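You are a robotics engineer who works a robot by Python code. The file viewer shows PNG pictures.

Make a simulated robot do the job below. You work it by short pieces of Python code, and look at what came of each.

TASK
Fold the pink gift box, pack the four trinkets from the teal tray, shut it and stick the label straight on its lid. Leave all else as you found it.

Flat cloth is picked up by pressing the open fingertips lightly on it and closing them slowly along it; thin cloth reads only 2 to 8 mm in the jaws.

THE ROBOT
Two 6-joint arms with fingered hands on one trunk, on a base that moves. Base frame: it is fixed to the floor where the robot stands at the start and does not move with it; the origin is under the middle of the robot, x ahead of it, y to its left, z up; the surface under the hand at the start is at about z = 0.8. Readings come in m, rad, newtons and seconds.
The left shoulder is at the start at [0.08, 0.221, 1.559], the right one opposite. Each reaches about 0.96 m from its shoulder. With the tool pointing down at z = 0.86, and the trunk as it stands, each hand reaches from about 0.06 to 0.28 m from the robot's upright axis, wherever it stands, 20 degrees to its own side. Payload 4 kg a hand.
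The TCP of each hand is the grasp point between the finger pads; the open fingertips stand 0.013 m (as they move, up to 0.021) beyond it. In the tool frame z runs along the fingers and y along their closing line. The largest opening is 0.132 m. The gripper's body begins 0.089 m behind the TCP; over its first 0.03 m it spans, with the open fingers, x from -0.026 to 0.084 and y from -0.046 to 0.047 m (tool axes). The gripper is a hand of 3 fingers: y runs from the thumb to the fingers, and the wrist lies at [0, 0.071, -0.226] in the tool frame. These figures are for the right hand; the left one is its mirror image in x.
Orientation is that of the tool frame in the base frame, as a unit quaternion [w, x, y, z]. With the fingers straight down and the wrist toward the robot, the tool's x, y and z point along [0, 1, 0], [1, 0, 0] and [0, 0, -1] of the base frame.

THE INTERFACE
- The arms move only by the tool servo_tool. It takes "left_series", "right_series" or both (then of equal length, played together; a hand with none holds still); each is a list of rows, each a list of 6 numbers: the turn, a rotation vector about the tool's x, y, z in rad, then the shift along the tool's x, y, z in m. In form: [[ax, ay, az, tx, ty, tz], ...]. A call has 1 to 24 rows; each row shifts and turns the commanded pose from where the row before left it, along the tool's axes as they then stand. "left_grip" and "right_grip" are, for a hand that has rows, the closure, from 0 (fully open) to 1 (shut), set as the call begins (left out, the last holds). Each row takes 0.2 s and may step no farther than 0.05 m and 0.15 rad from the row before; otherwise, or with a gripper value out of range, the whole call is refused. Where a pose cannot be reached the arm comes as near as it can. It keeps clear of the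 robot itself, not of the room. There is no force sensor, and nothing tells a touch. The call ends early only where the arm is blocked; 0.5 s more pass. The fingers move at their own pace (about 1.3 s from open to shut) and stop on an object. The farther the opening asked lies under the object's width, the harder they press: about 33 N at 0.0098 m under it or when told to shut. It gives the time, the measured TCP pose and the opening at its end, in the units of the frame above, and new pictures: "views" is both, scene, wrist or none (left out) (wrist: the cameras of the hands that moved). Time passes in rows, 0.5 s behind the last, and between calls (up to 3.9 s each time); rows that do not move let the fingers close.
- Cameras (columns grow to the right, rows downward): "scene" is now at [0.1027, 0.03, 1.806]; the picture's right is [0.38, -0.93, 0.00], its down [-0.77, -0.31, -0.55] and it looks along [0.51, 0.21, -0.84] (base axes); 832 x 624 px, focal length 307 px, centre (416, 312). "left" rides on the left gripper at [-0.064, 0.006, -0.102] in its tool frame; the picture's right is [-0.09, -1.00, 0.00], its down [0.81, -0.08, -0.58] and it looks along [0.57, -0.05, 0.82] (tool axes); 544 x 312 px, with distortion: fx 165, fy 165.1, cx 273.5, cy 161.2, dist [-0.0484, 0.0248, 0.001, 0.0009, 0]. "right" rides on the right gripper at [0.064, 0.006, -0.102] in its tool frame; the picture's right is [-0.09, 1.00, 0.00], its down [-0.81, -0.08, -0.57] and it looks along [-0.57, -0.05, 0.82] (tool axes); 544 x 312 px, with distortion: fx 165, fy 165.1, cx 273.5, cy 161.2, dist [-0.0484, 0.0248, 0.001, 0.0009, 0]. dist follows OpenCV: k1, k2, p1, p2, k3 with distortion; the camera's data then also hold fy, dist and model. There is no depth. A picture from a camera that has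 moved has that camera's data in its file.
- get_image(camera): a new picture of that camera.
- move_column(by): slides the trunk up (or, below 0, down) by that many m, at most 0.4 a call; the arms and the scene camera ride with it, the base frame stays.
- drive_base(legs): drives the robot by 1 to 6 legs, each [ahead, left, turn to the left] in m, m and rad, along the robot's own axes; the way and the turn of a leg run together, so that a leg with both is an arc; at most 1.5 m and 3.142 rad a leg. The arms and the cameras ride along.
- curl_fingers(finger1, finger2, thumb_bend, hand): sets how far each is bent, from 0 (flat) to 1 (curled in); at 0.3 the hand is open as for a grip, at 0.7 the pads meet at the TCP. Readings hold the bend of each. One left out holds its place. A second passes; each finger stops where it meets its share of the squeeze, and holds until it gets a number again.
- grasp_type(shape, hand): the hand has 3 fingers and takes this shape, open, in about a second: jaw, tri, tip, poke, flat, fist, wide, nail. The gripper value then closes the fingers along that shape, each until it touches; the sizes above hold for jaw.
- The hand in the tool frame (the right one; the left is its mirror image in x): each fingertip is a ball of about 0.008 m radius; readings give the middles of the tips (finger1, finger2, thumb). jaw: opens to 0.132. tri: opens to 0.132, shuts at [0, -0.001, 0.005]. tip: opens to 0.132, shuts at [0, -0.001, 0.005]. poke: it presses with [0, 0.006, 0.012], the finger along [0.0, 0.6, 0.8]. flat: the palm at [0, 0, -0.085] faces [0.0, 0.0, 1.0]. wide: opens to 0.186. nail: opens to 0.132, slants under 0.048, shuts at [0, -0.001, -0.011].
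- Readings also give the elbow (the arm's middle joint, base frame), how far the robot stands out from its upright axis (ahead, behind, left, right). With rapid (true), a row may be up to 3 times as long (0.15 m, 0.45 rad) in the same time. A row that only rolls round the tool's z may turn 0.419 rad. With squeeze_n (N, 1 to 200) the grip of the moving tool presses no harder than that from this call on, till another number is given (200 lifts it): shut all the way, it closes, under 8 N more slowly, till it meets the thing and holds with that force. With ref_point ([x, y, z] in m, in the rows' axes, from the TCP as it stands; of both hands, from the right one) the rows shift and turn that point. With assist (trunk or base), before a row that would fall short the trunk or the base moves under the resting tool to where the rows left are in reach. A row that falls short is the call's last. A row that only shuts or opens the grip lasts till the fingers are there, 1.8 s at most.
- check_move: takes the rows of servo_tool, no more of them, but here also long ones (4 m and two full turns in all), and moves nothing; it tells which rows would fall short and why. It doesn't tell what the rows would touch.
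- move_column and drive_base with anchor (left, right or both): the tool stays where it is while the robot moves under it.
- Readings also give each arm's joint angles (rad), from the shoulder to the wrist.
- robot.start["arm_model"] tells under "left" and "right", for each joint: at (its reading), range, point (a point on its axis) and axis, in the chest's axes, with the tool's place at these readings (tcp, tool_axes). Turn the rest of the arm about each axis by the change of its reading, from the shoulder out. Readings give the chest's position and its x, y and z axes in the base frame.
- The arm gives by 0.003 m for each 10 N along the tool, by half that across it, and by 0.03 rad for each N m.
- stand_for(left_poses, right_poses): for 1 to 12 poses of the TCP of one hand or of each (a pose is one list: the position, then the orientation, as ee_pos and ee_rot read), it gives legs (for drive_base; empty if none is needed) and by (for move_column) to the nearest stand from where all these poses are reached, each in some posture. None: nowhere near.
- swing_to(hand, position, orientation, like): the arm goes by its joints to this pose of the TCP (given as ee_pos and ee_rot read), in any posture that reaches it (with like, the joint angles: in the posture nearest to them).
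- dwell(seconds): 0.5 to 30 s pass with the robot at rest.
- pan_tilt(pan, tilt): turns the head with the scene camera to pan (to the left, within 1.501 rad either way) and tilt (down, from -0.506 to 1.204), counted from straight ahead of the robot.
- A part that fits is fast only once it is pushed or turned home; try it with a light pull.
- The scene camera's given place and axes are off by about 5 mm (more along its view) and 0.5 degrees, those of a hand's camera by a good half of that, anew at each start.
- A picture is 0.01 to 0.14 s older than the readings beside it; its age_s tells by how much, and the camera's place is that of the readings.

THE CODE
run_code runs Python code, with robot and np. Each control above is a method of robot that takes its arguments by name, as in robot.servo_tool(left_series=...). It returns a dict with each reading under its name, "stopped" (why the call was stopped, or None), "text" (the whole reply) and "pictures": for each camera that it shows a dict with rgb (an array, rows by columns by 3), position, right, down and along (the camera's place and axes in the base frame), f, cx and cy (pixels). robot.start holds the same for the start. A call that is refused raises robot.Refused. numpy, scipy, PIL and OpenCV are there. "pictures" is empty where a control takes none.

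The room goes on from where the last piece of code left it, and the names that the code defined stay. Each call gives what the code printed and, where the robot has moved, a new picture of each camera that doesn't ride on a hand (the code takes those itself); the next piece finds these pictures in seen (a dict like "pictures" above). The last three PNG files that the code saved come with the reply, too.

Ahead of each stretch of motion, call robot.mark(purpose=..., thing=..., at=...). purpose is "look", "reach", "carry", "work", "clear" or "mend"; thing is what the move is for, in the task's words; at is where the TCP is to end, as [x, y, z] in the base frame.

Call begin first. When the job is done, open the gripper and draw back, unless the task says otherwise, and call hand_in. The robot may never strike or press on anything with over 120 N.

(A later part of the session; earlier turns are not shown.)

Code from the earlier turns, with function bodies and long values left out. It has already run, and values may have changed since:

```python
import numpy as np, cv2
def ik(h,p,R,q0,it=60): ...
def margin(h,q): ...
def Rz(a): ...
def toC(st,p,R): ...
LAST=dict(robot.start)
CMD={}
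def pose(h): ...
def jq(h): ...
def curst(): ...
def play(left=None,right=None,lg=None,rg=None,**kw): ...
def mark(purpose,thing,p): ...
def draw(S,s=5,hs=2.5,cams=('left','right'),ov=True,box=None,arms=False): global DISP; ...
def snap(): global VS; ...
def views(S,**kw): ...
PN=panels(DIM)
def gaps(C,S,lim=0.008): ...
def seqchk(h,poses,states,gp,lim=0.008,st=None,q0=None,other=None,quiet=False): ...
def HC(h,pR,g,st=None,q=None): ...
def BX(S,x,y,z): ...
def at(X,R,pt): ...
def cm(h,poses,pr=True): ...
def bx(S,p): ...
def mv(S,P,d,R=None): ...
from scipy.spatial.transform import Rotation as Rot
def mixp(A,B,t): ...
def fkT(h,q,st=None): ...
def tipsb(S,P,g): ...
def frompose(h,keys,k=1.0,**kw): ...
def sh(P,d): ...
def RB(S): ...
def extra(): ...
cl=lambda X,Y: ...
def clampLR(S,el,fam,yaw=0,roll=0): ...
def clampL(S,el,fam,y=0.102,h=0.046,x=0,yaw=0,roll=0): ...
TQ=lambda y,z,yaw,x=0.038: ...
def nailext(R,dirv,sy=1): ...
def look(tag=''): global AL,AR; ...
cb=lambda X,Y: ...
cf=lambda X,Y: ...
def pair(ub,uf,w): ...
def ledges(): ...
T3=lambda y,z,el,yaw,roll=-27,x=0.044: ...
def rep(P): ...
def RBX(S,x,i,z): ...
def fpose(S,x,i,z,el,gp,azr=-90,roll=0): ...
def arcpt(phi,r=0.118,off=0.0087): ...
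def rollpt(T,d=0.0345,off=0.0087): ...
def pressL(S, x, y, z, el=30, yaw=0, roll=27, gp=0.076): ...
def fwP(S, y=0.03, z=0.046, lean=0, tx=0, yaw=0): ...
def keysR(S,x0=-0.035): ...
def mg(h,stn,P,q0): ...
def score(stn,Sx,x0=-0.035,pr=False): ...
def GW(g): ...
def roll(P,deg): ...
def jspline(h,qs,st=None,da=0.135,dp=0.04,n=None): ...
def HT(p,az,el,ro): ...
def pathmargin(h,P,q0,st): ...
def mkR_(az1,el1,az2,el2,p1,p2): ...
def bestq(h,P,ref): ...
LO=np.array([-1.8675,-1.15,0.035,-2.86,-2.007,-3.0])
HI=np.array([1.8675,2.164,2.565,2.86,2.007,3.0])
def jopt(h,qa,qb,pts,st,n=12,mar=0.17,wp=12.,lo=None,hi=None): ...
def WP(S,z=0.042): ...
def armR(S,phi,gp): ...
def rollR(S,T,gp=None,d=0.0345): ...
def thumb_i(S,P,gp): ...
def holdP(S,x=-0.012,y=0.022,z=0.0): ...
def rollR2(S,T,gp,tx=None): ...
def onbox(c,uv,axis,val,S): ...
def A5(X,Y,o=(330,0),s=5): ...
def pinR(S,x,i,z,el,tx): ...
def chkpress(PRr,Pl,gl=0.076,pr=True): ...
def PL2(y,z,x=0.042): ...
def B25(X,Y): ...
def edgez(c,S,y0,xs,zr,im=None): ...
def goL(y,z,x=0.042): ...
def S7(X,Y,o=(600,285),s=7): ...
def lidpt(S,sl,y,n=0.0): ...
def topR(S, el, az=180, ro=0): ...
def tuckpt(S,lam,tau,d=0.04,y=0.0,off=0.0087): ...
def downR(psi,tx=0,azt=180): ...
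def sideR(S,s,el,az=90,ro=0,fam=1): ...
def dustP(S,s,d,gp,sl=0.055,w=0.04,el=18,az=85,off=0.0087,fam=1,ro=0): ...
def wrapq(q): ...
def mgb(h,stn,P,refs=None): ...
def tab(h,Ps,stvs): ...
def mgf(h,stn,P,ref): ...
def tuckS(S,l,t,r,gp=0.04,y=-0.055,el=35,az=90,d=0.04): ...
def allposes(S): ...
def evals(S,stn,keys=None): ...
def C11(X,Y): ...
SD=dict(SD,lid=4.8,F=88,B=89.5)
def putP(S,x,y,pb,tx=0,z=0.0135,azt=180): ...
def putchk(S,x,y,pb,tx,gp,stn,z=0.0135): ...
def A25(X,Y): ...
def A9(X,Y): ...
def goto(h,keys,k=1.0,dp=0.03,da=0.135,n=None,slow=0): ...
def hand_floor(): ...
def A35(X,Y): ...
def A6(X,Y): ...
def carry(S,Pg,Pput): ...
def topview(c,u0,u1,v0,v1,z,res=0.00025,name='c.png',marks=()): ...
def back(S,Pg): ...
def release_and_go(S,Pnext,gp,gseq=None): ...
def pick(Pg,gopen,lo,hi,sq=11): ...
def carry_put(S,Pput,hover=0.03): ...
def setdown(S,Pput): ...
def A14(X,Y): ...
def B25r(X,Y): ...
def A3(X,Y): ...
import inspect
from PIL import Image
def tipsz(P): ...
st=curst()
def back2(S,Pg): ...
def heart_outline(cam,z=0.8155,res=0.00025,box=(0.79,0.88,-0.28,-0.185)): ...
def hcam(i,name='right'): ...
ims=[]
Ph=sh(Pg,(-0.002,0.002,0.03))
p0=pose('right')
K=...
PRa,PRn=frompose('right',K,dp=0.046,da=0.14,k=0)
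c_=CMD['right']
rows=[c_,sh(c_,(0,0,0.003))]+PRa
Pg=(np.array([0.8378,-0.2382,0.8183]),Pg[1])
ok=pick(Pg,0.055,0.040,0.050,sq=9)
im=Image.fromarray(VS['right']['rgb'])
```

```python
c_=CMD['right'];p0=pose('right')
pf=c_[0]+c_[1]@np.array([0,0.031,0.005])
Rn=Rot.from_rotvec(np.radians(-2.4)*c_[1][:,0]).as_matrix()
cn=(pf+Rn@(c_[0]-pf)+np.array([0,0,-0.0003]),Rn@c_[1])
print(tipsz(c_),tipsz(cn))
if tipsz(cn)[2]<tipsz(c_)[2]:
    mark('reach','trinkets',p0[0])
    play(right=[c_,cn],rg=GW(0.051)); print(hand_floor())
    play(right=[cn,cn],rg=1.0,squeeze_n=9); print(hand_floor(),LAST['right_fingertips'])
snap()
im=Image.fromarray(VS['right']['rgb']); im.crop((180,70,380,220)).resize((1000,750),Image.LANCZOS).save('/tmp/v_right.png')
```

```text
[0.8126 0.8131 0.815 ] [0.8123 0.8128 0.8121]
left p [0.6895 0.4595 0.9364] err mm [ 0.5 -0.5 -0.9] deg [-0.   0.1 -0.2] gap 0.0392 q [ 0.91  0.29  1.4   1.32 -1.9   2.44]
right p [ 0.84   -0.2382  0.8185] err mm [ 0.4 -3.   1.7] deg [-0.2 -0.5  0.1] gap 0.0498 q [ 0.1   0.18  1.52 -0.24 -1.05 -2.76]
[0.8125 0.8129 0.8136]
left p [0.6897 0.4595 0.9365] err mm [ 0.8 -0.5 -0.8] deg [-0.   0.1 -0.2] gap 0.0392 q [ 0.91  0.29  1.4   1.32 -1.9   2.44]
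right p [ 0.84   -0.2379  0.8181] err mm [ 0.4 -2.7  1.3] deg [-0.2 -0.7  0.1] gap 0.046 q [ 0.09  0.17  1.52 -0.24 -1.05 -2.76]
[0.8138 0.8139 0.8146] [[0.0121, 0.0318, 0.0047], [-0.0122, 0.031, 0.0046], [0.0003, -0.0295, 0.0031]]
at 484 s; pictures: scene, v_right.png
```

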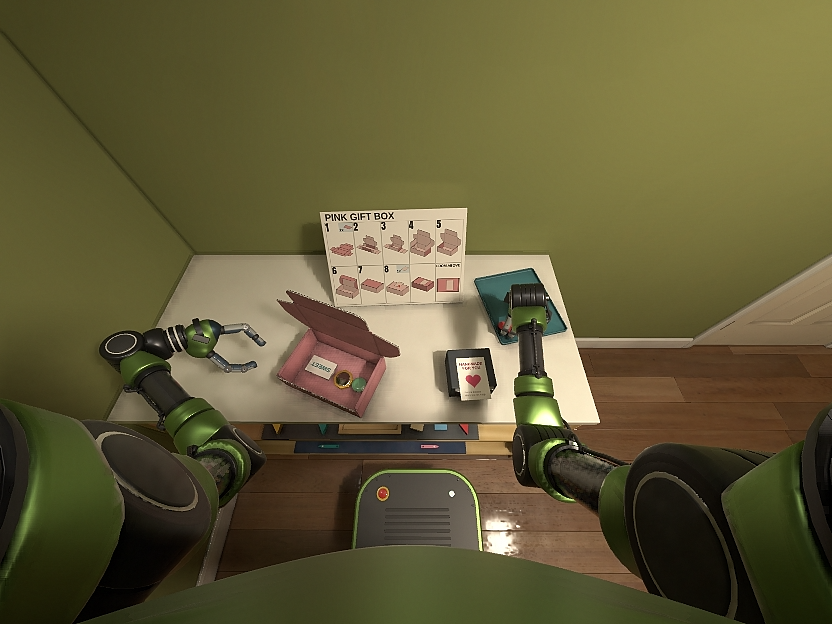

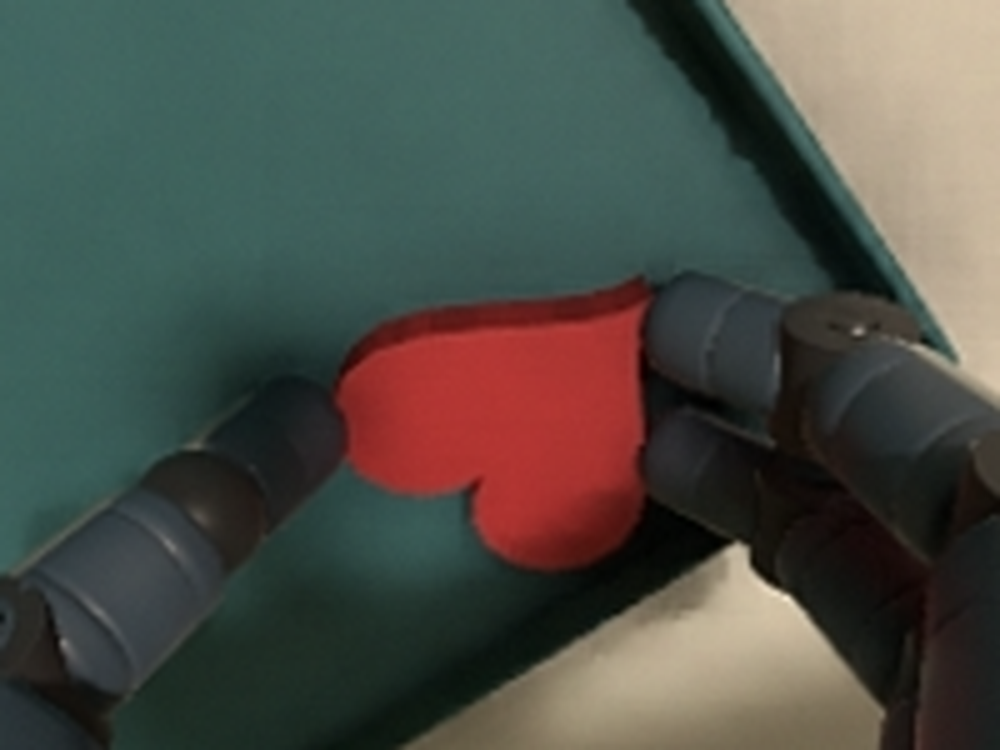

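```python
g0=LAST['right_finger_gap']
Pp=putP(SD,0.001,0.043,180,0,z=0.0255)
print(putchk(SD,0.001,0.043,180,0,0.053,st,z=0.0255))
c_=CMD['right']
mark('carry','trinkets',Pp[0])
play(right=[sh(c_,(0,0,0.007)),sh(c_,(-0.001,0.0,0.02)),sh(c_,(-0.004,0.002,0.034))])
print(g0,LAST['right_finger_gap'],LAST['right_fingertips'])
snap()
im=Image.fromarray(VS['right']['rgb']); im.crop((180,70,380,220)).resize((1000,750),Image.LANCZOS).save('/tmp/v_right.png')
P1=pose('right')
K=[(np.array([0.80,-0.21,0.895]),mixp(P1,Pp,0.15)[1]),(np.array([0.725,-0.13,0.928]),mixp(P1,Pp,0.45)[1]),(BX(SD,0.002,-0.235,0.125),mixp(P1,Pp,0.92)[1]),(BX(SD,-0.012,-0.11,0.116),Pp[1]),mv(SD,sh(Pp,(0,0,0.07)),(-0.005,-0.004,0)),sh(Pp,(0,0,0.022))]
PRa,PRn=frompose('right',K,dp=0.044,da=0.13,k=0)
seqchk('right',PRn,[SD]*len(PRn),[0.046]*len(PRn),0.012)
print(len(PRa))
```

```text
(0.39124921631041265, np.float64(0.005544843266794632))
left p [0.6898 0.4593 0.9365] err mm [ 0.9 -0.7 -0.8] deg [ 0.   0.1 -0.1] gap 0.0392 q [ 0.91  0.29  1.4   1.32 -1.9   2.44]
right p [ 0.8343 -0.2377  0.8499] err mm [-1.3 -4.5 -0.9] deg [-0.1 -0.1  0.2] gap 0.0459 q [ 0.09  0.17  1.62 -0.22 -1.15 -2.78]
0.046 0.0459 [[0.0121, 0.0318, 0.0047], [-0.0122, 0.031, 0.0046], [0.0003, -0.0295, 0.0031]]
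right 18 rows; ikerr 0.0001 margin [0.81 0.97 0.33 2.15 0.19 0.23] max step 0.23 other (9,) q end [-1.05  0.65  0.87 -0.7  -1.46 -1.63]
    ('th0', 'lid') rows 16-16 min 11.8 mm at 16
18
at 485 s; pictures: scene, v_right.png
```

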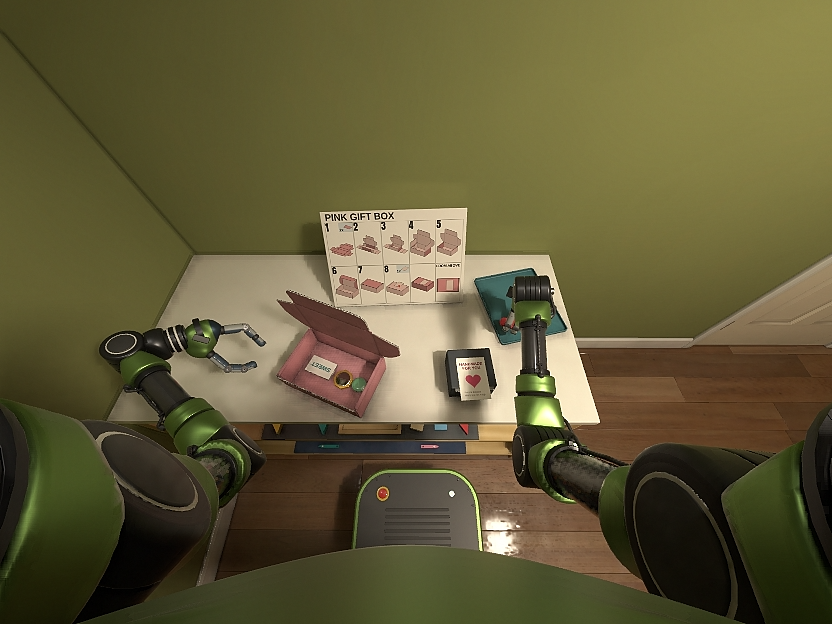

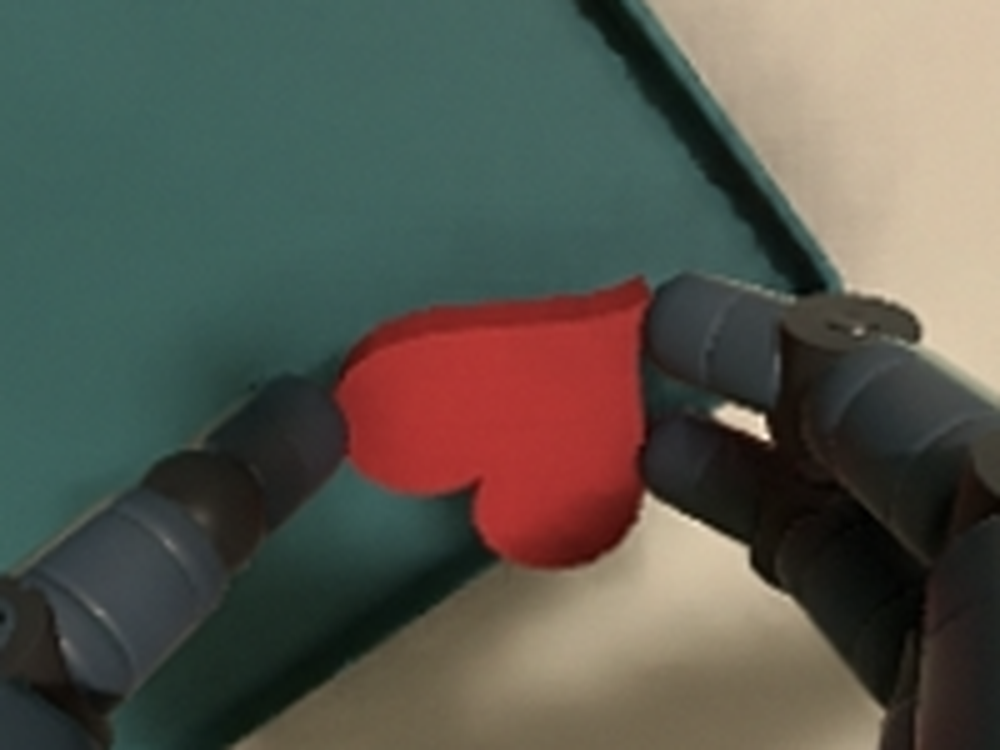

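```python
if cm('right',PRa):
    play(right=PRa); extra()
    print(LAST['right_finger_gap'],bx(SD,pose('right')[0]),hand_floor())
    if LAST['stopped'] is None and abs(LAST['right_finger_gap']-g0)<0.003:
        setdown(SD,putP(SD,0.001,0.043,180,0,z=0.0245)); print(hand_floor())
snap()
im=Image.fromarray(VS['right']['rgb']); im.resize((im.width*2,im.height*2),Image.LANCZOS).save('/tmp/v_right.png')
```

```text
CM: every row is in reach
left p [0.6897 0.4597 0.9363] err mm [ 0.8 -0.3 -1. ] deg [-0.   0.  -0.2] gap 0.0392 q [ 0.91  0.28  1.4   1.32 -1.9   2.44]
right p [0.6991 0.3177 0.8498] err mm [ 1.7 -2.7 -0.7] deg [-0.2  0.  -0. ] gap 0.0456 q [-1.05  0.63  0.92 -0.7  -1.47 -1.65]
['t: 489.2'] None
0.0456 [0.0036 0.0412 0.0468] [0.8451 0.8447 0.8467]
left p [0.6897 0.4596 0.9363] err mm [ 0.8 -0.4 -1. ] deg [-0.   0.  -0.2] gap 0.0392 q [ 0.91  0.28  1.4   1.32 -1.9   2.44]
right p [0.6971 0.3202 0.8273] err mm [ 1.1 -2.5 -0.3] deg [-0.2  0.1 -0. ] gap 0.0456 q [-1.05  0.65  0.81 -0.7  -1.41 -1.59]
['t: 490.6'] None
[0.0008 0.0427 0.0243]
[0.8227 0.8222 0.8242]
at 491 s; pictures: scene, v_right.png
```

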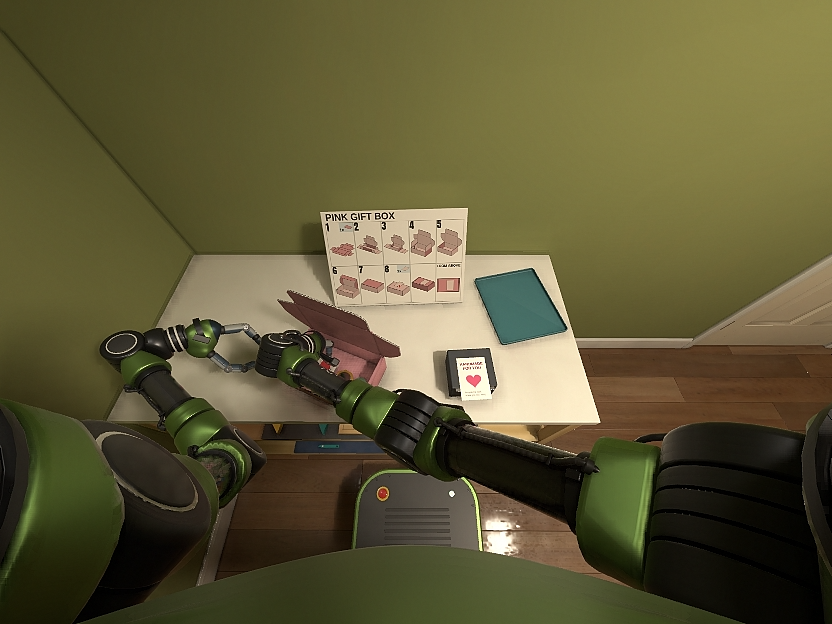

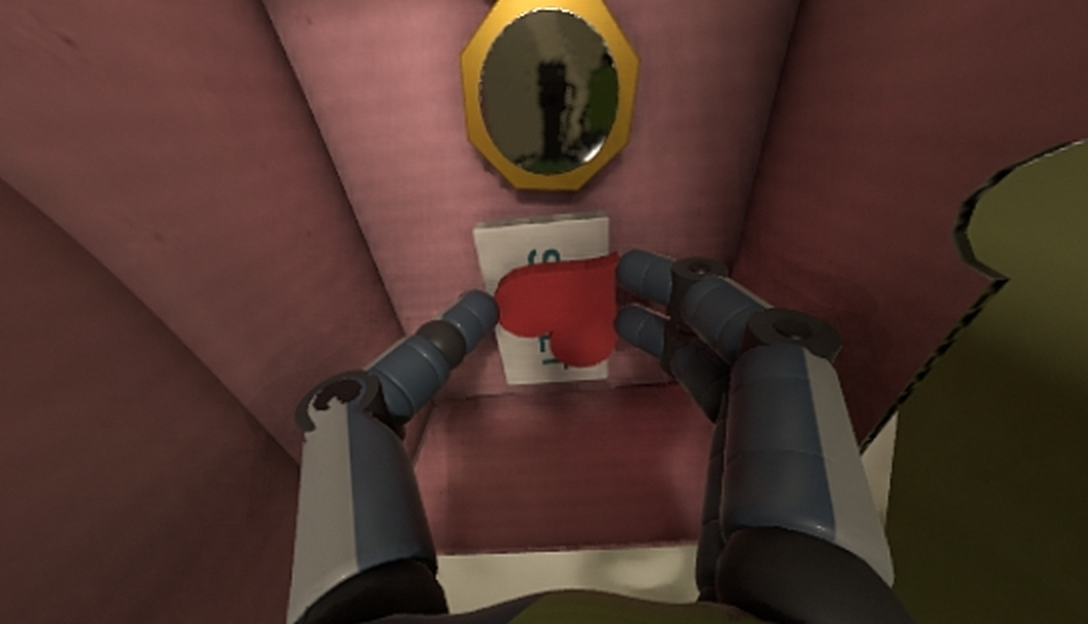

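```python
st=curst()
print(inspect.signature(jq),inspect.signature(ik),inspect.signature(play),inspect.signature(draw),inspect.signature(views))
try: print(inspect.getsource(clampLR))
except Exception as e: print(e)
rng=np.random.default_rng(0)
def allik(h,P,n=40):
    out=[]
    for i in range(n):
        q0=rng.uniform(LO+0.2,HI-0.2) if np.ndim(LO)==1 else None
        q_,e_=ik(h,*toC(st,*P),q0)[:2]
        if e_<1e-3 and np.min(margin(h,q_))>0 and not any(np.abs(q_-o).max()<0.05 for o in out): out.append(q_)
    return out
print(LO,HI,jq('right'),jq('left'))
for d in (-40,0,45,90,135,178):
    P=dustP(SD,-1,d,0.042,fam=0,az=95,el=20)
    print(d,np.round(bx(SD,P[0]),3),[np.round(x,2) for x in allik('right',P,20)])
P=clampL(SD,35,1); print([np.round(x,2) for x in allik('left',P,20)], tipsb(SD,P,0.157))
```

```text
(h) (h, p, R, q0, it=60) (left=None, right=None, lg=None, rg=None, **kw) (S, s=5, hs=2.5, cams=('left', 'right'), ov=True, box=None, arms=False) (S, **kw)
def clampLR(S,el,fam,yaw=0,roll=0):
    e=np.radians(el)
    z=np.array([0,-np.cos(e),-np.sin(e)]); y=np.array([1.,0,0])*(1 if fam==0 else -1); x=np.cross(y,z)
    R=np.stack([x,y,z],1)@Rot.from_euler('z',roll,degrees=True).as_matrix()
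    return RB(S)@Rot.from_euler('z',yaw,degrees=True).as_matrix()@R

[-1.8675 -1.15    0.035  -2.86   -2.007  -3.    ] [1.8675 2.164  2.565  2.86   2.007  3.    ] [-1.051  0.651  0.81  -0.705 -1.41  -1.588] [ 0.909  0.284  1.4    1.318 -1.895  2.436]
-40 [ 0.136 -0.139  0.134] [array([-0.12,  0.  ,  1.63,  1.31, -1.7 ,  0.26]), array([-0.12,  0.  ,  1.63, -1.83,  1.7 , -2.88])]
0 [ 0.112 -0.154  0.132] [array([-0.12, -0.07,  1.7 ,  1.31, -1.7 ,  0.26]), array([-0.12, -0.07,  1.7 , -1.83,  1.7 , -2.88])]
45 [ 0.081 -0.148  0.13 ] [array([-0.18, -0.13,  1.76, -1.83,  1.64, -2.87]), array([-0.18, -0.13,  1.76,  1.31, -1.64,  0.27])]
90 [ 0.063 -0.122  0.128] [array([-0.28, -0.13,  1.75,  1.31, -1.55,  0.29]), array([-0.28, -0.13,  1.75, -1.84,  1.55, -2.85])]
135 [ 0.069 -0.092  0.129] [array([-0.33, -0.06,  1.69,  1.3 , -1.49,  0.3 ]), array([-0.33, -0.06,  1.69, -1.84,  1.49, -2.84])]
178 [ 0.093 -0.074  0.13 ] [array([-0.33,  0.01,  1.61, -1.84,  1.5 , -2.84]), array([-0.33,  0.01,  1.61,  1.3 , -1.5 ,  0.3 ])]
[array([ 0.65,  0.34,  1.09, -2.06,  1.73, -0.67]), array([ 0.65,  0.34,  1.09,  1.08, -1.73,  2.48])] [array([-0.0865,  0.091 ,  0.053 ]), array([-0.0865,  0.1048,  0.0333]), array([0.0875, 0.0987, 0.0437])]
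at 491 s; pictures: none, as the robot has not moved
```

```python
p0=pose('right')
Pd0=dustP(SD,-1,-42,0.042,fam=0,az=95,el=20)
K1=mv(SD,p0,(-0.005,-0.002,0.078)); K2=(BX(SD,-0.016,-0.09,0.122),p0[1])
qa=mg('right',st,K2,jq('right'))[1]
Pk5=mv(SD,Pd0,(0.0,-0.055,0.004))
qb=mg('right',st,Pk5,[-0.12,0,1.63,1.31,-1.7,0.26])[1]
pts=[K2[0],BX(SD,-0.012,-0.20,0.135),BX(SD,0.03,-0.255,0.14),BX(SD,0.10,-0.245,0.14),Pk5[0]]
Q=jopt('right',qa,qb,pts,st,n=12)
print(np.round(Q,2))
mid=[tuple(fkT('right',q_,st)[:2]) for q_ in Q[1:-1]]
PRa,PRn=frompose('right',[K1,K2]+mid+[Pk5,Pd0],dp=0.045,da=0.142,k=0.5)
print(len(PRa))
seqchk('right',PRn,[SD]*len(PRn),[0.053]*len(PRn),0.02)
# left
Pc=clampL(SD,35,1)
Pc1=(Pc[0]-0.055*Pc[1][:,2]+Rz(SD['yaw'])@np.array([-0.004,0,-0.012]),Pc[1])
print(bx(SD,Pc1[0]))
PLa,PLn=frompose('left',[Pc1,Pc],dp=0.03,k=0.8)
print(len(PLa))
seqchk('left',PLn,[SD]*len(PLn),[0.186]*len(PLn),0.015)
```

```text
[[-1.05  0.26  1.71 -0.71 -1.8  -1.93]
 [-0.95  0.12  1.91 -0.55 -1.83 -1.79]
 [-0.84 -0.01  2.08 -0.39 -1.84 -1.64]
 [-0.71 -0.12  2.19 -0.23 -1.84 -1.48]
 [-0.58 -0.2   2.25 -0.09 -1.84 -1.32]
 [-0.44 -0.27  2.28  0.05 -1.84 -1.15]
 [-0.31 -0.31  2.28  0.19 -1.84 -0.98]
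 [-0.2  -0.33  2.25  0.34 -1.84 -0.81]
 [-0.11 -0.32  2.2   0.49 -1.84 -0.64]
 [-0.04 -0.29  2.13  0.65 -1.84 -0.46]
 [ 0.   -0.24  2.05  0.81 -1.84 -0.28]
 [ 0.02 -0.19  1.95  0.98 -1.84 -0.11]
 [ 0.02 -0.13  1.83  1.15 -1.83  0.07]
 [ 0.01 -0.06  1.71  1.32 -1.83  0.24]]
32
right 32 rows; ikerr 0.0001 margin [0.8  0.82 0.28 1.55 0.17 1.07] max step 0.22 other (9,) q end [-0.13  0.01  1.62  1.31 -1.7   0.26]
    ('th0', 'lid') rows 0-2 min 10.6 mm at 1
    ('th1', 'B') rows 0-0 min 19.8 mm at 0
    ('th1', 'lid') rows 0-2 min 12.1 mm at 1
    ('th0', 'dR') rows 6-31 min -3.4 mm at 31
    ('th1', 'dR') rows 6-31 min -3.4 mm at 31
    ('th2', 'dR') rows 30-31 min 5.6 mm at 31
[-0.004   0.1471  0.0655]
6
left 6 rows; ikerr 0.0000 margin [1.   1.47 0.93 1.59 0.14 0.53] max step 0.14 other (9,) q end [ 0.65  0.34  1.09  1.08 -1.73  2.48]
    ('th2', 'dL') rows 1-5 min 7.5 mm at 1
    ('f21', 'F') rows 4-5 min 2.4 mm at 5
    ('f21', 'eFL') rows 4-5 min 3.6 mm at 5
    ('f21', 'SL') rows 4-5 min 4.3 mm at 5
    ('f22', 'F') rows 4-5 min 3.4 mm at 5
    ('f22', 'eFL') rows 4-5 min 5.1 mm at 5
    ('f22', 'SL') rows 4-5 min 8.0 mm at 5
    ('th0', 'dL') rows 4-5 min 4.8 mm at 5
    ('th1', 'dL') rows 4-5 min 6.1 mm at 5
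    ('f11', 'F') rows 5-5 min 14.6 mm at 5
    ('f11', 'eFL') rows 5-5 min 13.3 mm at 5
    ('f11', 'SL') rows 5-5 min 12.9 mm at 5
    ('f12', 'F') rows 5-5 min 10.9 mm at 5
    ('f12', 'eFL') rows 5-5 min 12.0 mm at 5
    ('f12', 'SL') rows 5-5 min 13.5 mm at 5
    ('f20', 'SL') rows 5-5 min 14.2 mm at 5
    ('f21', 'tL') rows 5-5 min 7.7 mm at 5
    ('f21', 'IL') rows 5-5 min 12.6 mm at 5
    ('f22', 'tL') rows 5-5 min 11.5 mm at 5
    ('f22', 'IL') rows 5-5 min 14.4 mm at 5
    ('th1', 'B') rows 5-5 min 9.1 mm at 5
    ('th1', 'eBL') rows 5-5 min 8.7 mm at 5
    ('th1', 'SL') rows 5-5 min 8.1 mm at 5
    ('th1', 'tL') rows 5-5 min 13.2 mm at 5
    ('th2', 'B') rows 5-5 min 8.6 mm at 5
    ('th2', 'eBL') rows 5-5 min 9.7 mm at 5
    ('th2', 'SL') rows 5-5 min 10.2 mm at 5
at 491 s; pictures: none, as the robot has not moved
```

```python
C=HC('right',(np.zeros(3),np.eye(3)),0.042)
print(type(C))
for k in (C.items() if isinstance(C,dict) else C): print(k if not isinstance(k,tuple) else [np.round(x,4) if not isinstance(x,str) else x for x in (k if not isinstance(k[1],tuple) else (k[0],)+k[1])])
import time
t0=time.time();g_=gaps(HC('right',Pd0,0.042),SD,0.02);print(time.time()-t0,g_)
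print(PN.keys() if isinstance(PN,dict) else type(PN))
print(PN['dR'],PN['T'],PN['lid'])
```

```text
<class 'list'>
['f10', array([ 0.012,  0.03 , -0.095]), array([ 0.012,  0.051, -0.05 ]), np.float64(0.011)]
['f11', array([ 0.012,  0.051, -0.05 ]), array([ 0.012 ,  0.0414, -0.018 ]), np.float64(0.0095)]
['f12', array([ 0.012 ,  0.0414, -0.018 ]), array([0.012, 0.029, 0.005]), np.float64(0.008)]
['f20', array([-0.012,  0.03 , -0.095]), array([-0.012,  0.051, -0.05 ]), np.float64(0.011)]
['f21', array([-0.012,  0.051, -0.05 ]), array([-0.012 ,  0.0414, -0.018 ]), np.float64(0.0095)]
['f22', array([-0.012 ,  0.0414, -0.018 ]), array([-0.012,  0.029,  0.005]), np.float64(0.008)]
['th0', array([ 0.   , -0.03 , -0.095]), array([ 0.   , -0.051, -0.05 ]), np.float64(0.011)]
['th1', array([ 0.   , -0.051, -0.05 ]), array([ 0.    , -0.0414, -0.018 ]), np.float64(0.0095)]
['th2', array([ 0.    , -0.0414, -0.018 ]), array([ 0.   , -0.029,  0.005]), np.float64(0.008)]
['palm', array([ 0.   , -0.02 , -0.112]), array([ 0.   ,  0.02 , -0.112]), np.float64(0.027)]
['body', array([ 0.   ,  0.   , -0.125]), array([ 0.   ,  0.02 , -0.165]), np.float64(0.038)]
['cam', array([ 0.03 ,  0.006, -0.115]), array([ 0.068,  0.006, -0.108]), np.float64(0.019)]
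['neck', array([ 0.   ,  0.02 , -0.165]), array([ 0.   ,  0.071, -0.226]), np.float64(0.04)]
['wrist', array([ 0.   ,  0.071, -0.226]), array([ 0.   ,  0.071, -0.226]), np.float64(0.062)]
['fore', array([ 0.1821, -0.0662,  0.7078]), array([ 0.2395, -0.1045,  1.045 ]), np.float64(0.048)]
['elbow', array([ 0.2395, -0.1045,  1.045 ]), array([ 0.2395, -0.1045,  1.045 ]), np.float64(0.08)]
['upper', array([ 0.2395, -0.1045,  1.045 ]), array([ 0.33  , -0.165 ,  1.4058]), np.float64(0.06)]
0.03930187225341797 {('th0', 'dR'): np.float64(-0.0016360875948997697), ('th1', 'dR'): np.float64(-0.0007420043538963143), ('th2', 'dR'): np.float64(0.010064178802583645)}
dict_keys(['base', 'F', 'B', 'lid', 'T', 'eFL', 'eBL', 'SL', 'tL', 'IL', 'dL', 'eFR', 'eBR', 'SR', 'tR', 'IR', 'dR'])
('lid', (0, -0.1073), (-1, 0), [(0.1542, -0.1073), (0.1602, -0.1273), (0.1732, -0.1463), (0.1932, -0.1623), (0.2182, -0.1736), (0.27169999999999994, -0.1736), (0.29669999999999996, -0.1073)]) ('lid', (0.30269999999999997, 0), (0, -1), [(0.30269999999999997, -0.1027), (0.30269999999999997, 0.1027), (0.35239999999999994, 0.1027), (0.36639999999999995, 0.0967), (0.37239999999999995, 0.0827), (0.37239999999999995, -0.0827), (0.36639999999999995, -0.0967), (0.35239999999999994, -0.1027)]) ('B', (0.1522, 0), (0, -1), [(0.1522, -0.1073), (0.1522, 0.1073), (0.30269999999999997, 0.1073), (0.30269999999999997, -0.1073)])
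at 491 s; pictures: none, as the robot has not moved
```

```python
DS=np.array([.002,.008,.021,.041,.066,.1195,.1445]);DW=np.array([0,.02,.039,.055,.0663,.0663,0])
def spheres(h,P,g,names):
    out=[]
    for n_,a_,b_,r_ in HC(h,P,g):
        if n_ in names:
            for t in np.linspace(0,1,9): out.append(np.r_[bx(SD,a_+(b_-a_)*t),r_])
    return np.array(out)
def lidc(X,lam,s):
    l=np.radians(lam);dx=X[:,0]-0.0772;dz=X[:,2]-0.075
    return -dx*np.sin(l)+dz*np.cos(l), s*X[:,1]-0.1073, dx*np.cos(l)+dz*np.sin(l)
def dneed(X,lam,s):
    ss,yy,nn=lidc(X,lam,s);W=np.interp(ss,DS,DW,left=0,right=0);r=X[:,3]+0.0005
    rho=np.hypot(yy,nn);phi=np.arctan2(-nn,yy);phi=np.where(phi<-1.9,phi+2*np.pi,phi)
    face=np.sqrt(np.maximum(rho**2-r**2,0))<=W
    d=np.where(face,phi+np.arcsin(np.clip(r/rho,0,1)),phi+np.arccos(np.clip((rho**2+W**2-r**2)/(2*rho*np.maximum(W,1e-4)),-1,1)))
    d=np.where(rho-r>W,-9,d);i=np.argmax(d)
    return max(0,np.degrees(d[i])),i,min(np.sqrt(max(rho[i]**2-r[i]**2,0)),W[i]),ss[i],W[-1]-rho[-1]
def wallhit(lam,d):
    ss=np.linspace(0.002,0.066,30);w=np.interp(ss,DS,DW);l=np.radians(lam);t=np.radians(d)
    y=0.1073+w*np.cos(t);z=0.075+ss*np.cos(l)-w*np.sin(t)*np.sin(l)
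    return np.any((y>0.1105)&(z<0.0760)&(w>0.012))
def simflap(h,poses,g,names,s,ratio=1.55,l0=4.8):
    lr=l0
    for P in poses:
        X=spheres(h,P,g,names);best=None
        for lam in np.arange(-15,45,0.5):
            d,i,w,ss,mrg=dneed(X,lam,s)
            if wallhit(lam,d): continue
            E=ratio*(lam-l0)**2+d**2
            if best is None or E<best[0]: best=(E,lam,d,i,w,ss,mrg)
        print('TCP',np.round(bx(SD,P[0]),3),'lam %.1f delta %.0f idx %d w %.3f s %.3f tipmargin %.3f'%best[1:])
TH=('th0','th1','th2')
for sl,w in ((0.055,0.04),(0.055,0.046),(0.045,0.042)):
    print(sl,w)
    simflap('right',[dustP(SD,-1,d,0.042,sl=sl,w=w,fam=0,az=95,el=20) for d in (-60,-40,-20,0,20,40,60,75,90,105,120)],0.042,TH,-1)
```

```text
0.055 0.04
TCP [ 0.142 -0.126  0.134] lam 5.0 delta 0 idx 8 w 0.062 s 0.075 tipmargin 0.018
TCP [ 0.136 -0.139  0.134] lam 5.0 delta 0 idx 8 w 0.066 s 0.075 tipmargin 0.019
TCP [ 0.125 -0.148  0.133] lam 6.5 delta 2 idx 13 w 0.066 s 0.069 tipmargin 0.018
TCP [ 0.112 -0.154  0.132] lam 10.0 delta 8 idx 14 w 0.066 s 0.068 tipmargin 0.018
TCP [ 0.098 -0.154  0.131] lam 14.5 delta 15 idx 15 w 0.066 s 0.069 tipmargin 0.021
TCP [ 0.084 -0.15   0.13 ] lam 21.0 delta 22 idx 17 w 0.056 s 0.070 tipmargin 0.027
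TCP [ 0.073 -0.141  0.129] lam 29.0 delta 26 idx 17 w 0.048 s 0.075 tipmargin 0.037
TCP [ 0.067 -0.132  0.128] lam 39.0 delta 20 idx 17 w 0.037 s 0.080 tipmargin 0.048
TCP [ 0.063 -0.122  0.128] lam 3.5 delta 91 idx 26 w 0.039 s 0.054 tipmargin 0.021
TCP [ 0.063 -0.112  0.128] lam -8.5 delta 103 idx 26 w 0.050 s 0.044 tipmargin 0.006
TCP [ 0.064 -0.101  0.128] lam -15.0 delta 113 idx 26 w 0.054 s 0.039 tipmargin -0.001
0.055 0.046
TCP [ 0.147 -0.129  0.135] lam 5.0 delta 0 idx 8 w 0.066 s 0.075 tipmargin 0.012
TCP [ 0.139 -0.143  0.134] lam 5.0 delta 0 idx 11 w 0.066 s 0.072 tipmargin 0.013
TCP [ 0.127 -0.154  0.133] lam 5.0 delta 0 idx 14 w 0.066 s 0.068 tipmargin 0.014
TCP [ 0.112 -0.16   0.132] lam 9.0 delta 7 idx 16 w 0.066 s 0.065 tipmargin 0.013
TCP [ 0.096 -0.16   0.131] lam 14.5 delta 16 idx 17 w 0.066 s 0.066 tipmargin 0.016
TCP [ 0.08  -0.154  0.129] lam 21.0 delta 23 idx 17 w 0.061 s 0.071 tipmargin 0.023
TCP [ 0.068 -0.144  0.129] lam 32.0 delta 25 idx 26 w 0.029 s 0.064 tipmargin 0.035
TCP [ 0.061 -0.134  0.128] lam 43.0 delta 18 idx 26 w 0.018 s 0.068 tipmargin 0.047
TCP [ 0.057 -0.122  0.128] lam -15.0 delta 0 idx 0 w 0.066 s 0.067 tipmargin -0.009
TCP [ 0.057 -0.11   0.128] lam -15.0 delta 0 idx 0 w 0.066 s 0.067 tipmargin -0.009
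TCP [ 0.059 -0.098  0.128] lam -15.0 delta 108 idx 26 w 0.052 s 0.037 tipmargin -0.008
0.045 0.042
TCP [ 0.145 -0.127  0.124] lam 5.0 delta 0 idx 8 w 0.064 s 0.065 tipmargin 0.012
TCP [ 0.138 -0.14   0.124] lam 5.0 delta 0 idx 11 w 0.065 s 0.062 tipmargin 0.012
TCP [ 0.127 -0.15   0.123] lam 5.5 delta 1 idx 14 w 0.063 s 0.058 tipmargin 0.013
TCP [ 0.113 -0.156  0.122] lam 9.5 delta 8 idx 16 w 0.061 s 0.055 tipmargin 0.012
TCP [ 0.098 -0.156  0.121] lam 14.5 delta 17 idx 17 w 0.062 s 0.056 tipmargin 0.015
TCP [ 0.084 -0.151  0.12 ] lam 20.0 delta 26 idx 17 w 0.059 s 0.060 tipmargin 0.021
TCP [ 0.072 -0.142  0.119] lam 34.5 delta 26 idx 26 w 0.027 s 0.054 tipmargin 0.033
TCP [ 0.066 -0.133  0.118] lam 21.0 delta 68 idx 26 w 0.028 s 0.053 tipmargin 0.032
TCP [ 0.062 -0.122  0.118] lam -15.0 delta 84 idx 26 w 0.045 s 0.029 tipmargin -0.008
TCP [ 0.061 -0.111  0.118] lam -15.0 delta 0 idx 0 w 0.063 s 0.059 tipmargin -0.009
TCP [ 0.063 -0.1    0.118] lam -15.0 delta 109 idx 26 w 0.046 s 0.029 tipmargin -0.008
at 491 s; pictures: none, as the robot has not moved
```

```python
qr=np.array([-0.12,0,1.63,1.31,-1.7,0.26])
for el in (5,20,35,50):
    print('el',el)
    for az in (95,110,125,140,155):
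        P=dustP(SD,-1,40,0.02,sl=0.06,w=0.06,fam=0,az=az,el=el)
        m_,q_=mg('right',st,P,qr); print('  ',az,round(m_,2),np.round(q_,2))
for g in (0,0.01,0.02,0.042,0.06):
    print(g,[(np.round(c_[1][1:],4),np.round(c_[2][1:],4)) for c_ in HC('right',(np.zeros(3),np.eye(3)),g) if c_[0] in('th1','th2')])
ql=jq('left')
for el in (10,25,40,55):
    print('L el',el)
    for az in (92,110,125,140):
        P=dustP(SD,1,40,0.02,sl=0.07,w=0.06,fam=1,az=az,el=el)
        m_,q_=mg('left',st,P,ql); print('  ',az,round(m_,2),np.round(q_,2))
```

```text
el 5
   95 0.37 [-0.14 -0.2   1.66  1.5  -1.63 -0.06]
   110 0.74 [-0.24 -0.35  1.78  1.54 -1.27 -0.07]
   125 0.69 [-0.47 -0.46  1.85  1.65 -0.79 -0.13]
   140 0.66 [-0.8  -0.49  1.87  2.11 -0.23 -0.5 ]
   155 0.73 [-1.09 -0.42  1.83  1.33  0.37  0.34]
el 20
   95 0.36 [-0.18 -0.2   1.83  1.31 -1.65  0.27]
   110 0.61 [-0.27 -0.35  1.95  1.29 -1.3   0.34]
   125 0.54 [-0.47 -0.46  2.03  1.22 -0.85  0.47]
   140 0.52 [-0.76 -0.49  2.05  0.79 -0.36  0.98]
   155 0.39 [-1.04 -0.43  2.01 -0.78 -0.39  2.61]
el 35
   95 0.28 [-0.24 -0.15  1.94  1.14 -1.73  0.59]
   110 0.51 [-0.32 -0.28  2.06  1.06 -1.42  0.73]
   125 0.43 [-0.48 -0.38  2.13  0.91 -1.06  0.95]
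   140 0.4 [-0.71 -0.43  2.16  0.54 -0.72  1.4 ]
   155 0.43 [-0.94 -0.39  2.14 -0.16 -0.64  2.17]
el 50
   95 0.16 [-0.33 -0.05  1.98  1.   -1.85  0.89]
   110 0.4 [-0.39 -0.16  2.08  0.91 -1.61  1.06]
   125 0.4 [-0.49 -0.25  2.16  0.77 -1.34  1.29]
   140 0.36 [-0.65 -0.3   2.2   0.51 -1.1   1.62]
   155 0.37 [-0.82 -0.3   2.2   0.13 -0.97  2.07]
0 [(array([-0.041, -0.05 ]), array([-0.024, -0.018])), (array([-0.024, -0.018]), array([-0.008,  0.005]))]
0.01 [(array([-0.0434, -0.05  ]), array([-0.0281, -0.018 ])), (array([-0.0281, -0.018 ]), array([-0.013,  0.005]))]
0.02 [(array([-0.0458, -0.05  ]), array([-0.0323, -0.018 ])), (array([-0.0323, -0.018 ]), array([-0.018,  0.005]))]
0.042 [(array([-0.051, -0.05 ]), array([-0.0414, -0.018 ])), (array([-0.0414, -0.018 ]), array([-0.029,  0.005]))]
0.06 [(array([-0.0548, -0.05  ]), array([-0.0486, -0.0181])), (array([-0.0486, -0.0181]), array([-0.038,  0.005]))]
L el 10
   92 -1.0 [ 0.66  0.68  0.6   1.33 -1.83  2.68]
   110 0.22 [ 0.74  0.53  0.8   1.42 -1.62  2.79]
   125 0.07 [ 0.79  0.33  1.13  1.45 -1.43  2.93]
   140 -0.02 [ 0.82  0.15  1.37  1.45 -1.21  3.03]
L el 25
   92 0.24 [ 0.64  0.64  0.79  1.2  -1.77  2.63]
   110 0.16 [ 0.71  0.43  1.13  1.24 -1.59  2.84]
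   125 0.01 [ 0.76  0.28  1.37  1.22 -1.41  2.99]
   140 -0.12 [ 0.78  0.12  1.57  1.16 -1.2   3.13]
L el 40
   92 0.26 [ 0.61  0.51  1.16  1.06 -1.74  2.66]
   110 0.14 [ 0.67  0.36  1.39  1.04 -1.56  2.86]
   125 -0.03 [ 0.7   0.24  1.57  0.98 -1.4   3.03]
   140 -0.21 [ 0.7   0.11  1.74  0.87 -1.23  3.21]
L el 55
   92 0.3 [ 0.56  0.41  1.43  0.9  -1.71  2.64]
   110 0.15 [ 0.6   0.3   1.6   0.83 -1.54  2.86]
   125 -0.05 [ 0.61  0.21  1.73  0.72 -1.4   3.05]
   140 -0.27 [ 0.6   0.11  1.85  0.57 -1.27  3.27]
at 491 s; pictures: none, as the robot has not moved
```

```python
def dustE(S,s,d,gp,lam,az,el=20,sl=0.062,ell=0.012,fam=0,W=None,ro=0):
    """flap's free edge lies on the back of the pushing digit, ell from its tip"""
    S2=dict(S,lid=lam);t=np.radians(d);W=W or np.interp(sl,DS,DW)
    E=lidpt(S2,sl,s*(0.1073+W*np.cos(t)),-W*np.sin(t));R=sideR(S,s,el,az,ro,fam)
    c_=[x for x in HC('right',(np.zeros(3),np.eye(3)),gp) if x[0] in('th1','th2')]
    A,B_,C_=c_[1][2],c_[1][1],c_[0][1];L1=np.linalg.norm(B_-A)
    if ell<=L1: e=(B_-A)/L1;p=A+e*ell;r=0.008
    else: e=(C_-B_)/np.linalg.norm(C_-B_);p=B_+e*(ell-L1);r=0.0095
    n=np.array([0,e[2],-e[1]]);p=p+n*(r+0.0005)
    if fam==1: p=p*np.array([1,-1,1])
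    return at(E,R,p)
g=0.042
def keysR(g=0.042):
    K=[dustE(SD,-1,d,g,l,az,ell=e,sl=0.064) for d,l,az,e in ((-8,4.8,122,0.016),(0,4.8,124,0.016),(15,9,127,0.018),(30,12,128,0.020),(45,13,128,0.022),(60,12,128,0.024))]
    K+=[dustP(dict(SD,lid=l),-1,d,g,sl=sl,w=0.042,fam=0,az=az,el=20) for d,l,az,sl in ((75,10,126,0.058),(90,8,120,0.06),(110,7,112,0.062),(130,6,103,0.064),(150,5,97,0.066),(176,5,95,0.068))]
    return K
KR=keysR()
for ratio in (1.2,1.55,3):
    print('ratio',ratio);simflap('right',KR[:9],g,TH,-1,ratio)
ds=[0,0,15,30,45,60,75,90,110,130,150,176];ls=[4.8,4.8,9,12,13,12,10,8,7,6,5,5]
seqchk('right',KR,[dict(SD,lid=l,dR=d) for l,d in zip(ls,ds)],[g]*len(KR),0.012,q0=qr)
```

```text
ratio 1.2
TCP [ 0.122 -0.191  0.138] lam 5.0 delta 0 idx 20 w 0.066 s 0.066 tipmargin -0.007
TCP [ 0.112 -0.193  0.137] lam 5.0 delta 0 idx 20 w 0.066 s 0.066 tipmargin -0.006
TCP [ 0.091 -0.192  0.133] lam 8.0 delta 16 idx 20 w 0.066 s 0.065 tipmargin -0.002
TCP [ 0.074 -0.186  0.128] lam -11.5 delta 0 idx 0 w 0.066 s 0.068 tipmargin -0.009
TCP [ 0.062 -0.175  0.124] lam -10.5 delta 0 idx 0 w 0.065 s 0.063 tipmargin -0.009
TCP [ 0.054 -0.161  0.122] lam -11.5 delta 0 idx 0 w 0.063 s 0.058 tipmargin -0.009
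TCP [ 0.053 -0.147  0.127] lam 21.0 delta 68 idx 26 w 0.030 s 0.063 tipmargin 0.034
TCP [ 0.052 -0.134  0.13 ] lam 4.5 delta 90 idx 26 w 0.043 s 0.057 tipmargin 0.018
TCP [ 0.055 -0.116  0.133] lam -15.0 delta 103 idx 26 w 0.056 s 0.042 tipmargin -0.005
ratio 1.55
TCP [ 0.122 -0.191  0.138] lam 5.0 delta 0 idx 20 w 0.066 s 0.066 tipmargin -0.007
TCP [ 0.112 -0.193  0.137] lam 5.0 delta 0 idx 20 w 0.066 s 0.066 tipmargin -0.006
TCP [ 0.091 -0.192  0.133] lam 8.0 delta 16 idx 20 w 0.066 s 0.065 tipmargin -0.002
TCP [ 0.074 -0.186  0.128] lam -11.5 delta 0 idx 0 w 0.066 s 0.068 tipmargin -0.009
TCP [ 0.062 -0.175  0.124] lam -10.5 delta 0 idx 0 w 0.065 s 0.063 tipmargin -0.009
TCP [ 0.054 -0.161  0.122] lam -11.5 delta 0 idx 0 w 0.063 s 0.058 tipmargin -0.009
TCP [ 0.053 -0.147  0.127] lam 21.0 delta 68 idx 26 w 0.030 s 0.063 tipmargin 0.034
TCP [ 0.052 -0.134  0.13 ] lam 4.5 delta 90 idx 26 w 0.043 s 0.057 tipmargin 0.018
TCP [ 0.055 -0.116  0.133] lam -15.0 delta 103 idx 26 w 0.056 s 0.042 tipmargin -0.005
ratio 3
TCP [ 0.122 -0.191  0.138] lam 5.0 delta 0 idx 20 w 0.066 s 0.066 tipmargin -0.007
TCP [ 0.112 -0.193  0.137] lam 5.0 delta 0 idx 20 w 0.066 s 0.066 tipmargin -0.006
TCP [ 0.091 -0.192  0.133] lam 7.0 delta 16 idx 20 w 0.066 s 0.065 tipmargin -0.002
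TCP [ 0.074 -0.186  0.128] lam -11.5 delta 0 idx 0 w 0.066 s 0.068 tipmargin -0.009
TCP [ 0.062 -0.175  0.124] lam -10.5 delta 0 idx 0 w 0.065 s 0.063 tipmargin -0.009
TCP [ 0.054 -0.161  0.122] lam -11.5 delta 0 idx 0 w 0.063 s 0.058 tipmargin -0.009
TCP [ 0.053 -0.147  0.127] lam 21.0 delta 68 idx 26 w 0.030 s 0.063 tipmargin 0.034
TCP [ 0.052 -0.134  0.13 ] lam 4.5 delta 90 idx 26 w 0.043 s 0.057 tipmargin 0.018
TCP [ 0.055 -0.116  0.133] lam -5.5 delta 107 idx 26 w 0.052 s 0.052 tipmargin 0.007
right 12 rows; ikerr 0.0001 margin [1.3  0.69 0.55 1.56 0.5  2.48] max step 0.21 other (9,) q end [-0.33  0.01  1.65  1.3  -1.5   0.34]
    ('th1', 'dR') rows 0-11 min -4.0 mm at 5
    ('th2', 'dR') rows 0-11 min -3.6 mm at 10
    ('f12', 'lid') rows 8-9 min 8.5 mm at 8
    ('f12', 'dR') rows 8-8 min 10.1 mm at 8
    ('f22', 'lid') rows 8-9 min 6.6 mm at 9
    ('f22', 'dR') rows 8-9 min 10.1 mm at 9
    ('th2', 'lid') rows 11-11 min 2.6 mm at 11
at 491 s; pictures: none, as the robot has not moved
```

```python
def simflap(h,keys,g,names,s,ratio=1.55,l0=4.8,err=(0,0,0),ne=6,pr=True):
    lam=l0;out=[]
    base=np.array([np.r_[a_+(b_-a_)*t,r_] for n_,a_,b_,r_ in HC(h,(np.zeros(3),np.eye(3)),g) if n_ in names for t in np.linspace(0,1,9)])
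    Rb=RB(SD);o=BX(SD,0,0,0)
    for k in range(len(keys)-1):
        for t in np.linspace(0,1,ne+1)[1:]:
            P=mixp(keys[k],keys[k+1],t)
            X=np.c_[((base[:,:3]@P[1].T+P[0])-o)@Rb+np.array(err),base[:,3]]
            def E(l):
                d=dneed(X,l,s)[0]
                return ratio*(l-l0)**2+d**2+(1e4*l if wallhit(l,d) else 0)
            for it in range(200):
                e0=E(lam)
                if E(lam+0.25)<e0: lam+=0.25
                elif E(lam-0.25)<e0: lam-=0.25
                else: break
        d,i,w,ss,mrg=dneed(X,lam,s);out.append((lam,d,w))
    if pr: print(' '.join('%.0f/%.0f(%.0f)'%(a,b,c_*1000) for a,b,c_ in out))
    return out
def keysR(g=0.042):
    K=[dustE(SD,-1,d,g,l,az,ell=e,sl=0.064) for d,l,az,e in ((-10,4.8,104,0.022),(0,4.8,106,0.022),(14,10,113,0.023),(28,13,121,0.024),(43,14,127,0.025),(58,12,128,0.026))]
    K+=[dustP(dict(SD,lid=l),-1,d,g,sl=sl,w=w,fam=0,az=az,el=20) for d,l,az,sl,w in ((76,8,126,0.06,0.043),(92,6,120,0.062,0.042),(110,5,110,0.064,0.040),(130,5,100,0.066,0.040),(150,5,96,0.066,0.04),(176,5,95,0.068,0.04))]
    return K
KR=keysR()
for ratio in (1.2,1.55,3):
    for err in ((0,0,0),(0.005,0,0),(-0.005,0,0),(0,0.005,0),(0,-0.005,0)):
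        print(ratio,err,end=' ');simflap('right',KR[:10],g,TH,-1,ratio,err=err)
for P in KR: print(np.round(bx(SD,P[0]),3),tipsb(SD,P,g))
```

```text
1.2 (0, 0, 0) 6/1(66) 14/12(66) 20/24(66) 31/30(66) 25/50(54) 21/67(28) 1/92(44) -14/105(56) -23/0(66)
1.2 (0.005, 0, 0) 5/0(66) 12/10(66) 19/21(66) 28/31(66) 27/45(66) 22/63(45) 1/92(40) -16/105(53) -27/0(65)
1.2 (-0.005, 0, 0) 7/3(66) 15/15(66) 23/24(66) 30/34(66) 24/54(58) 21/71(32) 2/92(49) -17/0(66) -19/0(66)
1.2 (0, 0.005, 0) 7/3(66) 15/14(66) 24/24(66) 34/31(66) 24/55(51) 20/78(26) -6/97(51) -21/0(64) -22/0(66)
1.2 (0, -0.005, 0) 5/0(64) 10/8(64) 12/23(64) 11/38(63) 8/54(63) 23/60(51) 22/81(23) -10/100(53) -24/0(66)
1.55 (0, 0, 0) 5/1(66) 12/14(66) 19/25(66) 22/38(66) 25/50(54) 21/67(28) 2/92(44) -12/105(55) -23/0(66)
1.55 (0.005, 0, 0) 5/0(66) 11/11(66) 16/24(66) 23/35(66) 27/45(66) 22/63(45) 1/92(39) -13/106(51) -27/0(65)
1.55 (-0.005, 0, 0) 7/3(66) 13/16(66) 18/28(66) 26/38(66) 24/54(58) 21/71(32) 2/92(48) -10/104(58) -19/0(66)
1.55 (0, 0.005, 0) 7/3(66) 14/15(66) 19/28(66) 26/39(66) 24/55(51) 20/78(26) -4/98(49) -14/109(58) -22/0(66)
1.55 (0, -0.005, 0) 5/0(64) 9/9(64) 9/24(63) 9/39(62) 8/54(63) 23/60(51) 22/81(23) -8/101(51) -24/0(66)
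3 (0, 0, 0) 5/1(66) 8/16(66) 7/30(63) 8/44(63) 7/59(62) 21/67(28) 3/92(42) -6/107(50) -13/119(56)
3 (0.005, 0, 0) 5/0(66) 8/13(66) 8/29(65) 13/42(66) 18/53(57) 22/63(45) 3/92(38) -8/108(46) -15/121(53)
3 (-0.005, 0, 0) 6/4(66) 9/19(66) 9/32(64) 9/46(63) 9/60(64) 21/71(32) 4/92(47) -5/106(53) -11/118(59)
3 (0, 0.005, 0) 6/3(66) 10/19(66) 12/33(66) 16/46(66) 17/60(58) 13/81(34) -1/98(46) -9/111(53) -14/123(59)
3 (0, -0.005, 0) 5/0(64) 7/10(64) 7/24(62) 7/39(61) 8/54(62) 19/63(55) 9/85(37) -4/102(47) -12/115(53)
[ 0.132 -0.174  0.136] [array([ 0.1625, -0.1721,  0.1457]), array([ 0.1605, -0.1801,  0.1231]), array([ 0.1041, -0.1627,  0.1348])]
[ 0.121 -0.176  0.135] [array([ 0.1511, -0.1758,  0.1448]), array([ 0.1489, -0.1837,  0.1223]), array([ 0.093 , -0.1644,  0.1339])]
[ 0.099 -0.18   0.132] [array([ 0.1296, -0.1828,  0.1412]), array([ 0.1264, -0.1904,  0.1187]), array([ 0.0733, -0.1644,  0.1303])]
[ 0.081 -0.18   0.127] [array([ 0.1103, -0.1873,  0.1363]), array([ 0.1061, -0.1944,  0.1137]), array([ 0.0571, -0.1613,  0.1253])]
[ 0.065 -0.174  0.122] [array([ 0.0939, -0.1849,  0.1319]), array([ 0.089 , -0.1915,  0.1094]), array([ 0.0438, -0.1534,  0.121 ])]
[ 0.057 -0.162  0.122] [array([ 0.0855, -0.1727,  0.1315]), array([ 0.0805, -0.1791,  0.1089]), array([ 0.0359, -0.1403,  0.1205])]
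[ 0.053 -0.147  0.131] [array([ 0.0814, -0.1567,  0.1402]), array([ 0.0766, -0.1634,  0.1177]), array([ 0.0307, -0.1261,  0.1293])]
[ 0.054 -0.133  0.134] [array([ 0.0834, -0.1397,  0.1436]), array([ 0.0793, -0.1468,  0.121 ]), array([ 0.0298, -0.1145,  0.1327])]
[ 0.059 -0.116  0.137] [array([ 0.0896, -0.1172,  0.1466]), array([ 0.0868, -0.1249,  0.124 ]), array([ 0.0324, -0.1018,  0.1356])]
[ 0.065 -0.097  0.139] [array([ 0.0955, -0.0935,  0.1489]), array([ 0.0941, -0.1016,  0.1263]), array([ 0.0366, -0.0883,  0.138 ])]
[ 0.075 -0.084  0.14 ] [array([ 0.1044, -0.0782,  0.1496]), array([ 0.1036, -0.0863,  0.127 ]), array([ 0.0452, -0.077 ,  0.1386])]
[ 0.091 -0.074  0.143] [array([ 0.1203, -0.0681,  0.1528]), array([ 0.1196, -0.0763,  0.1303]), array([ 0.0611, -0.068 ,  0.1419])]
at 491 s; pictures: none, as the robot has not moved
```

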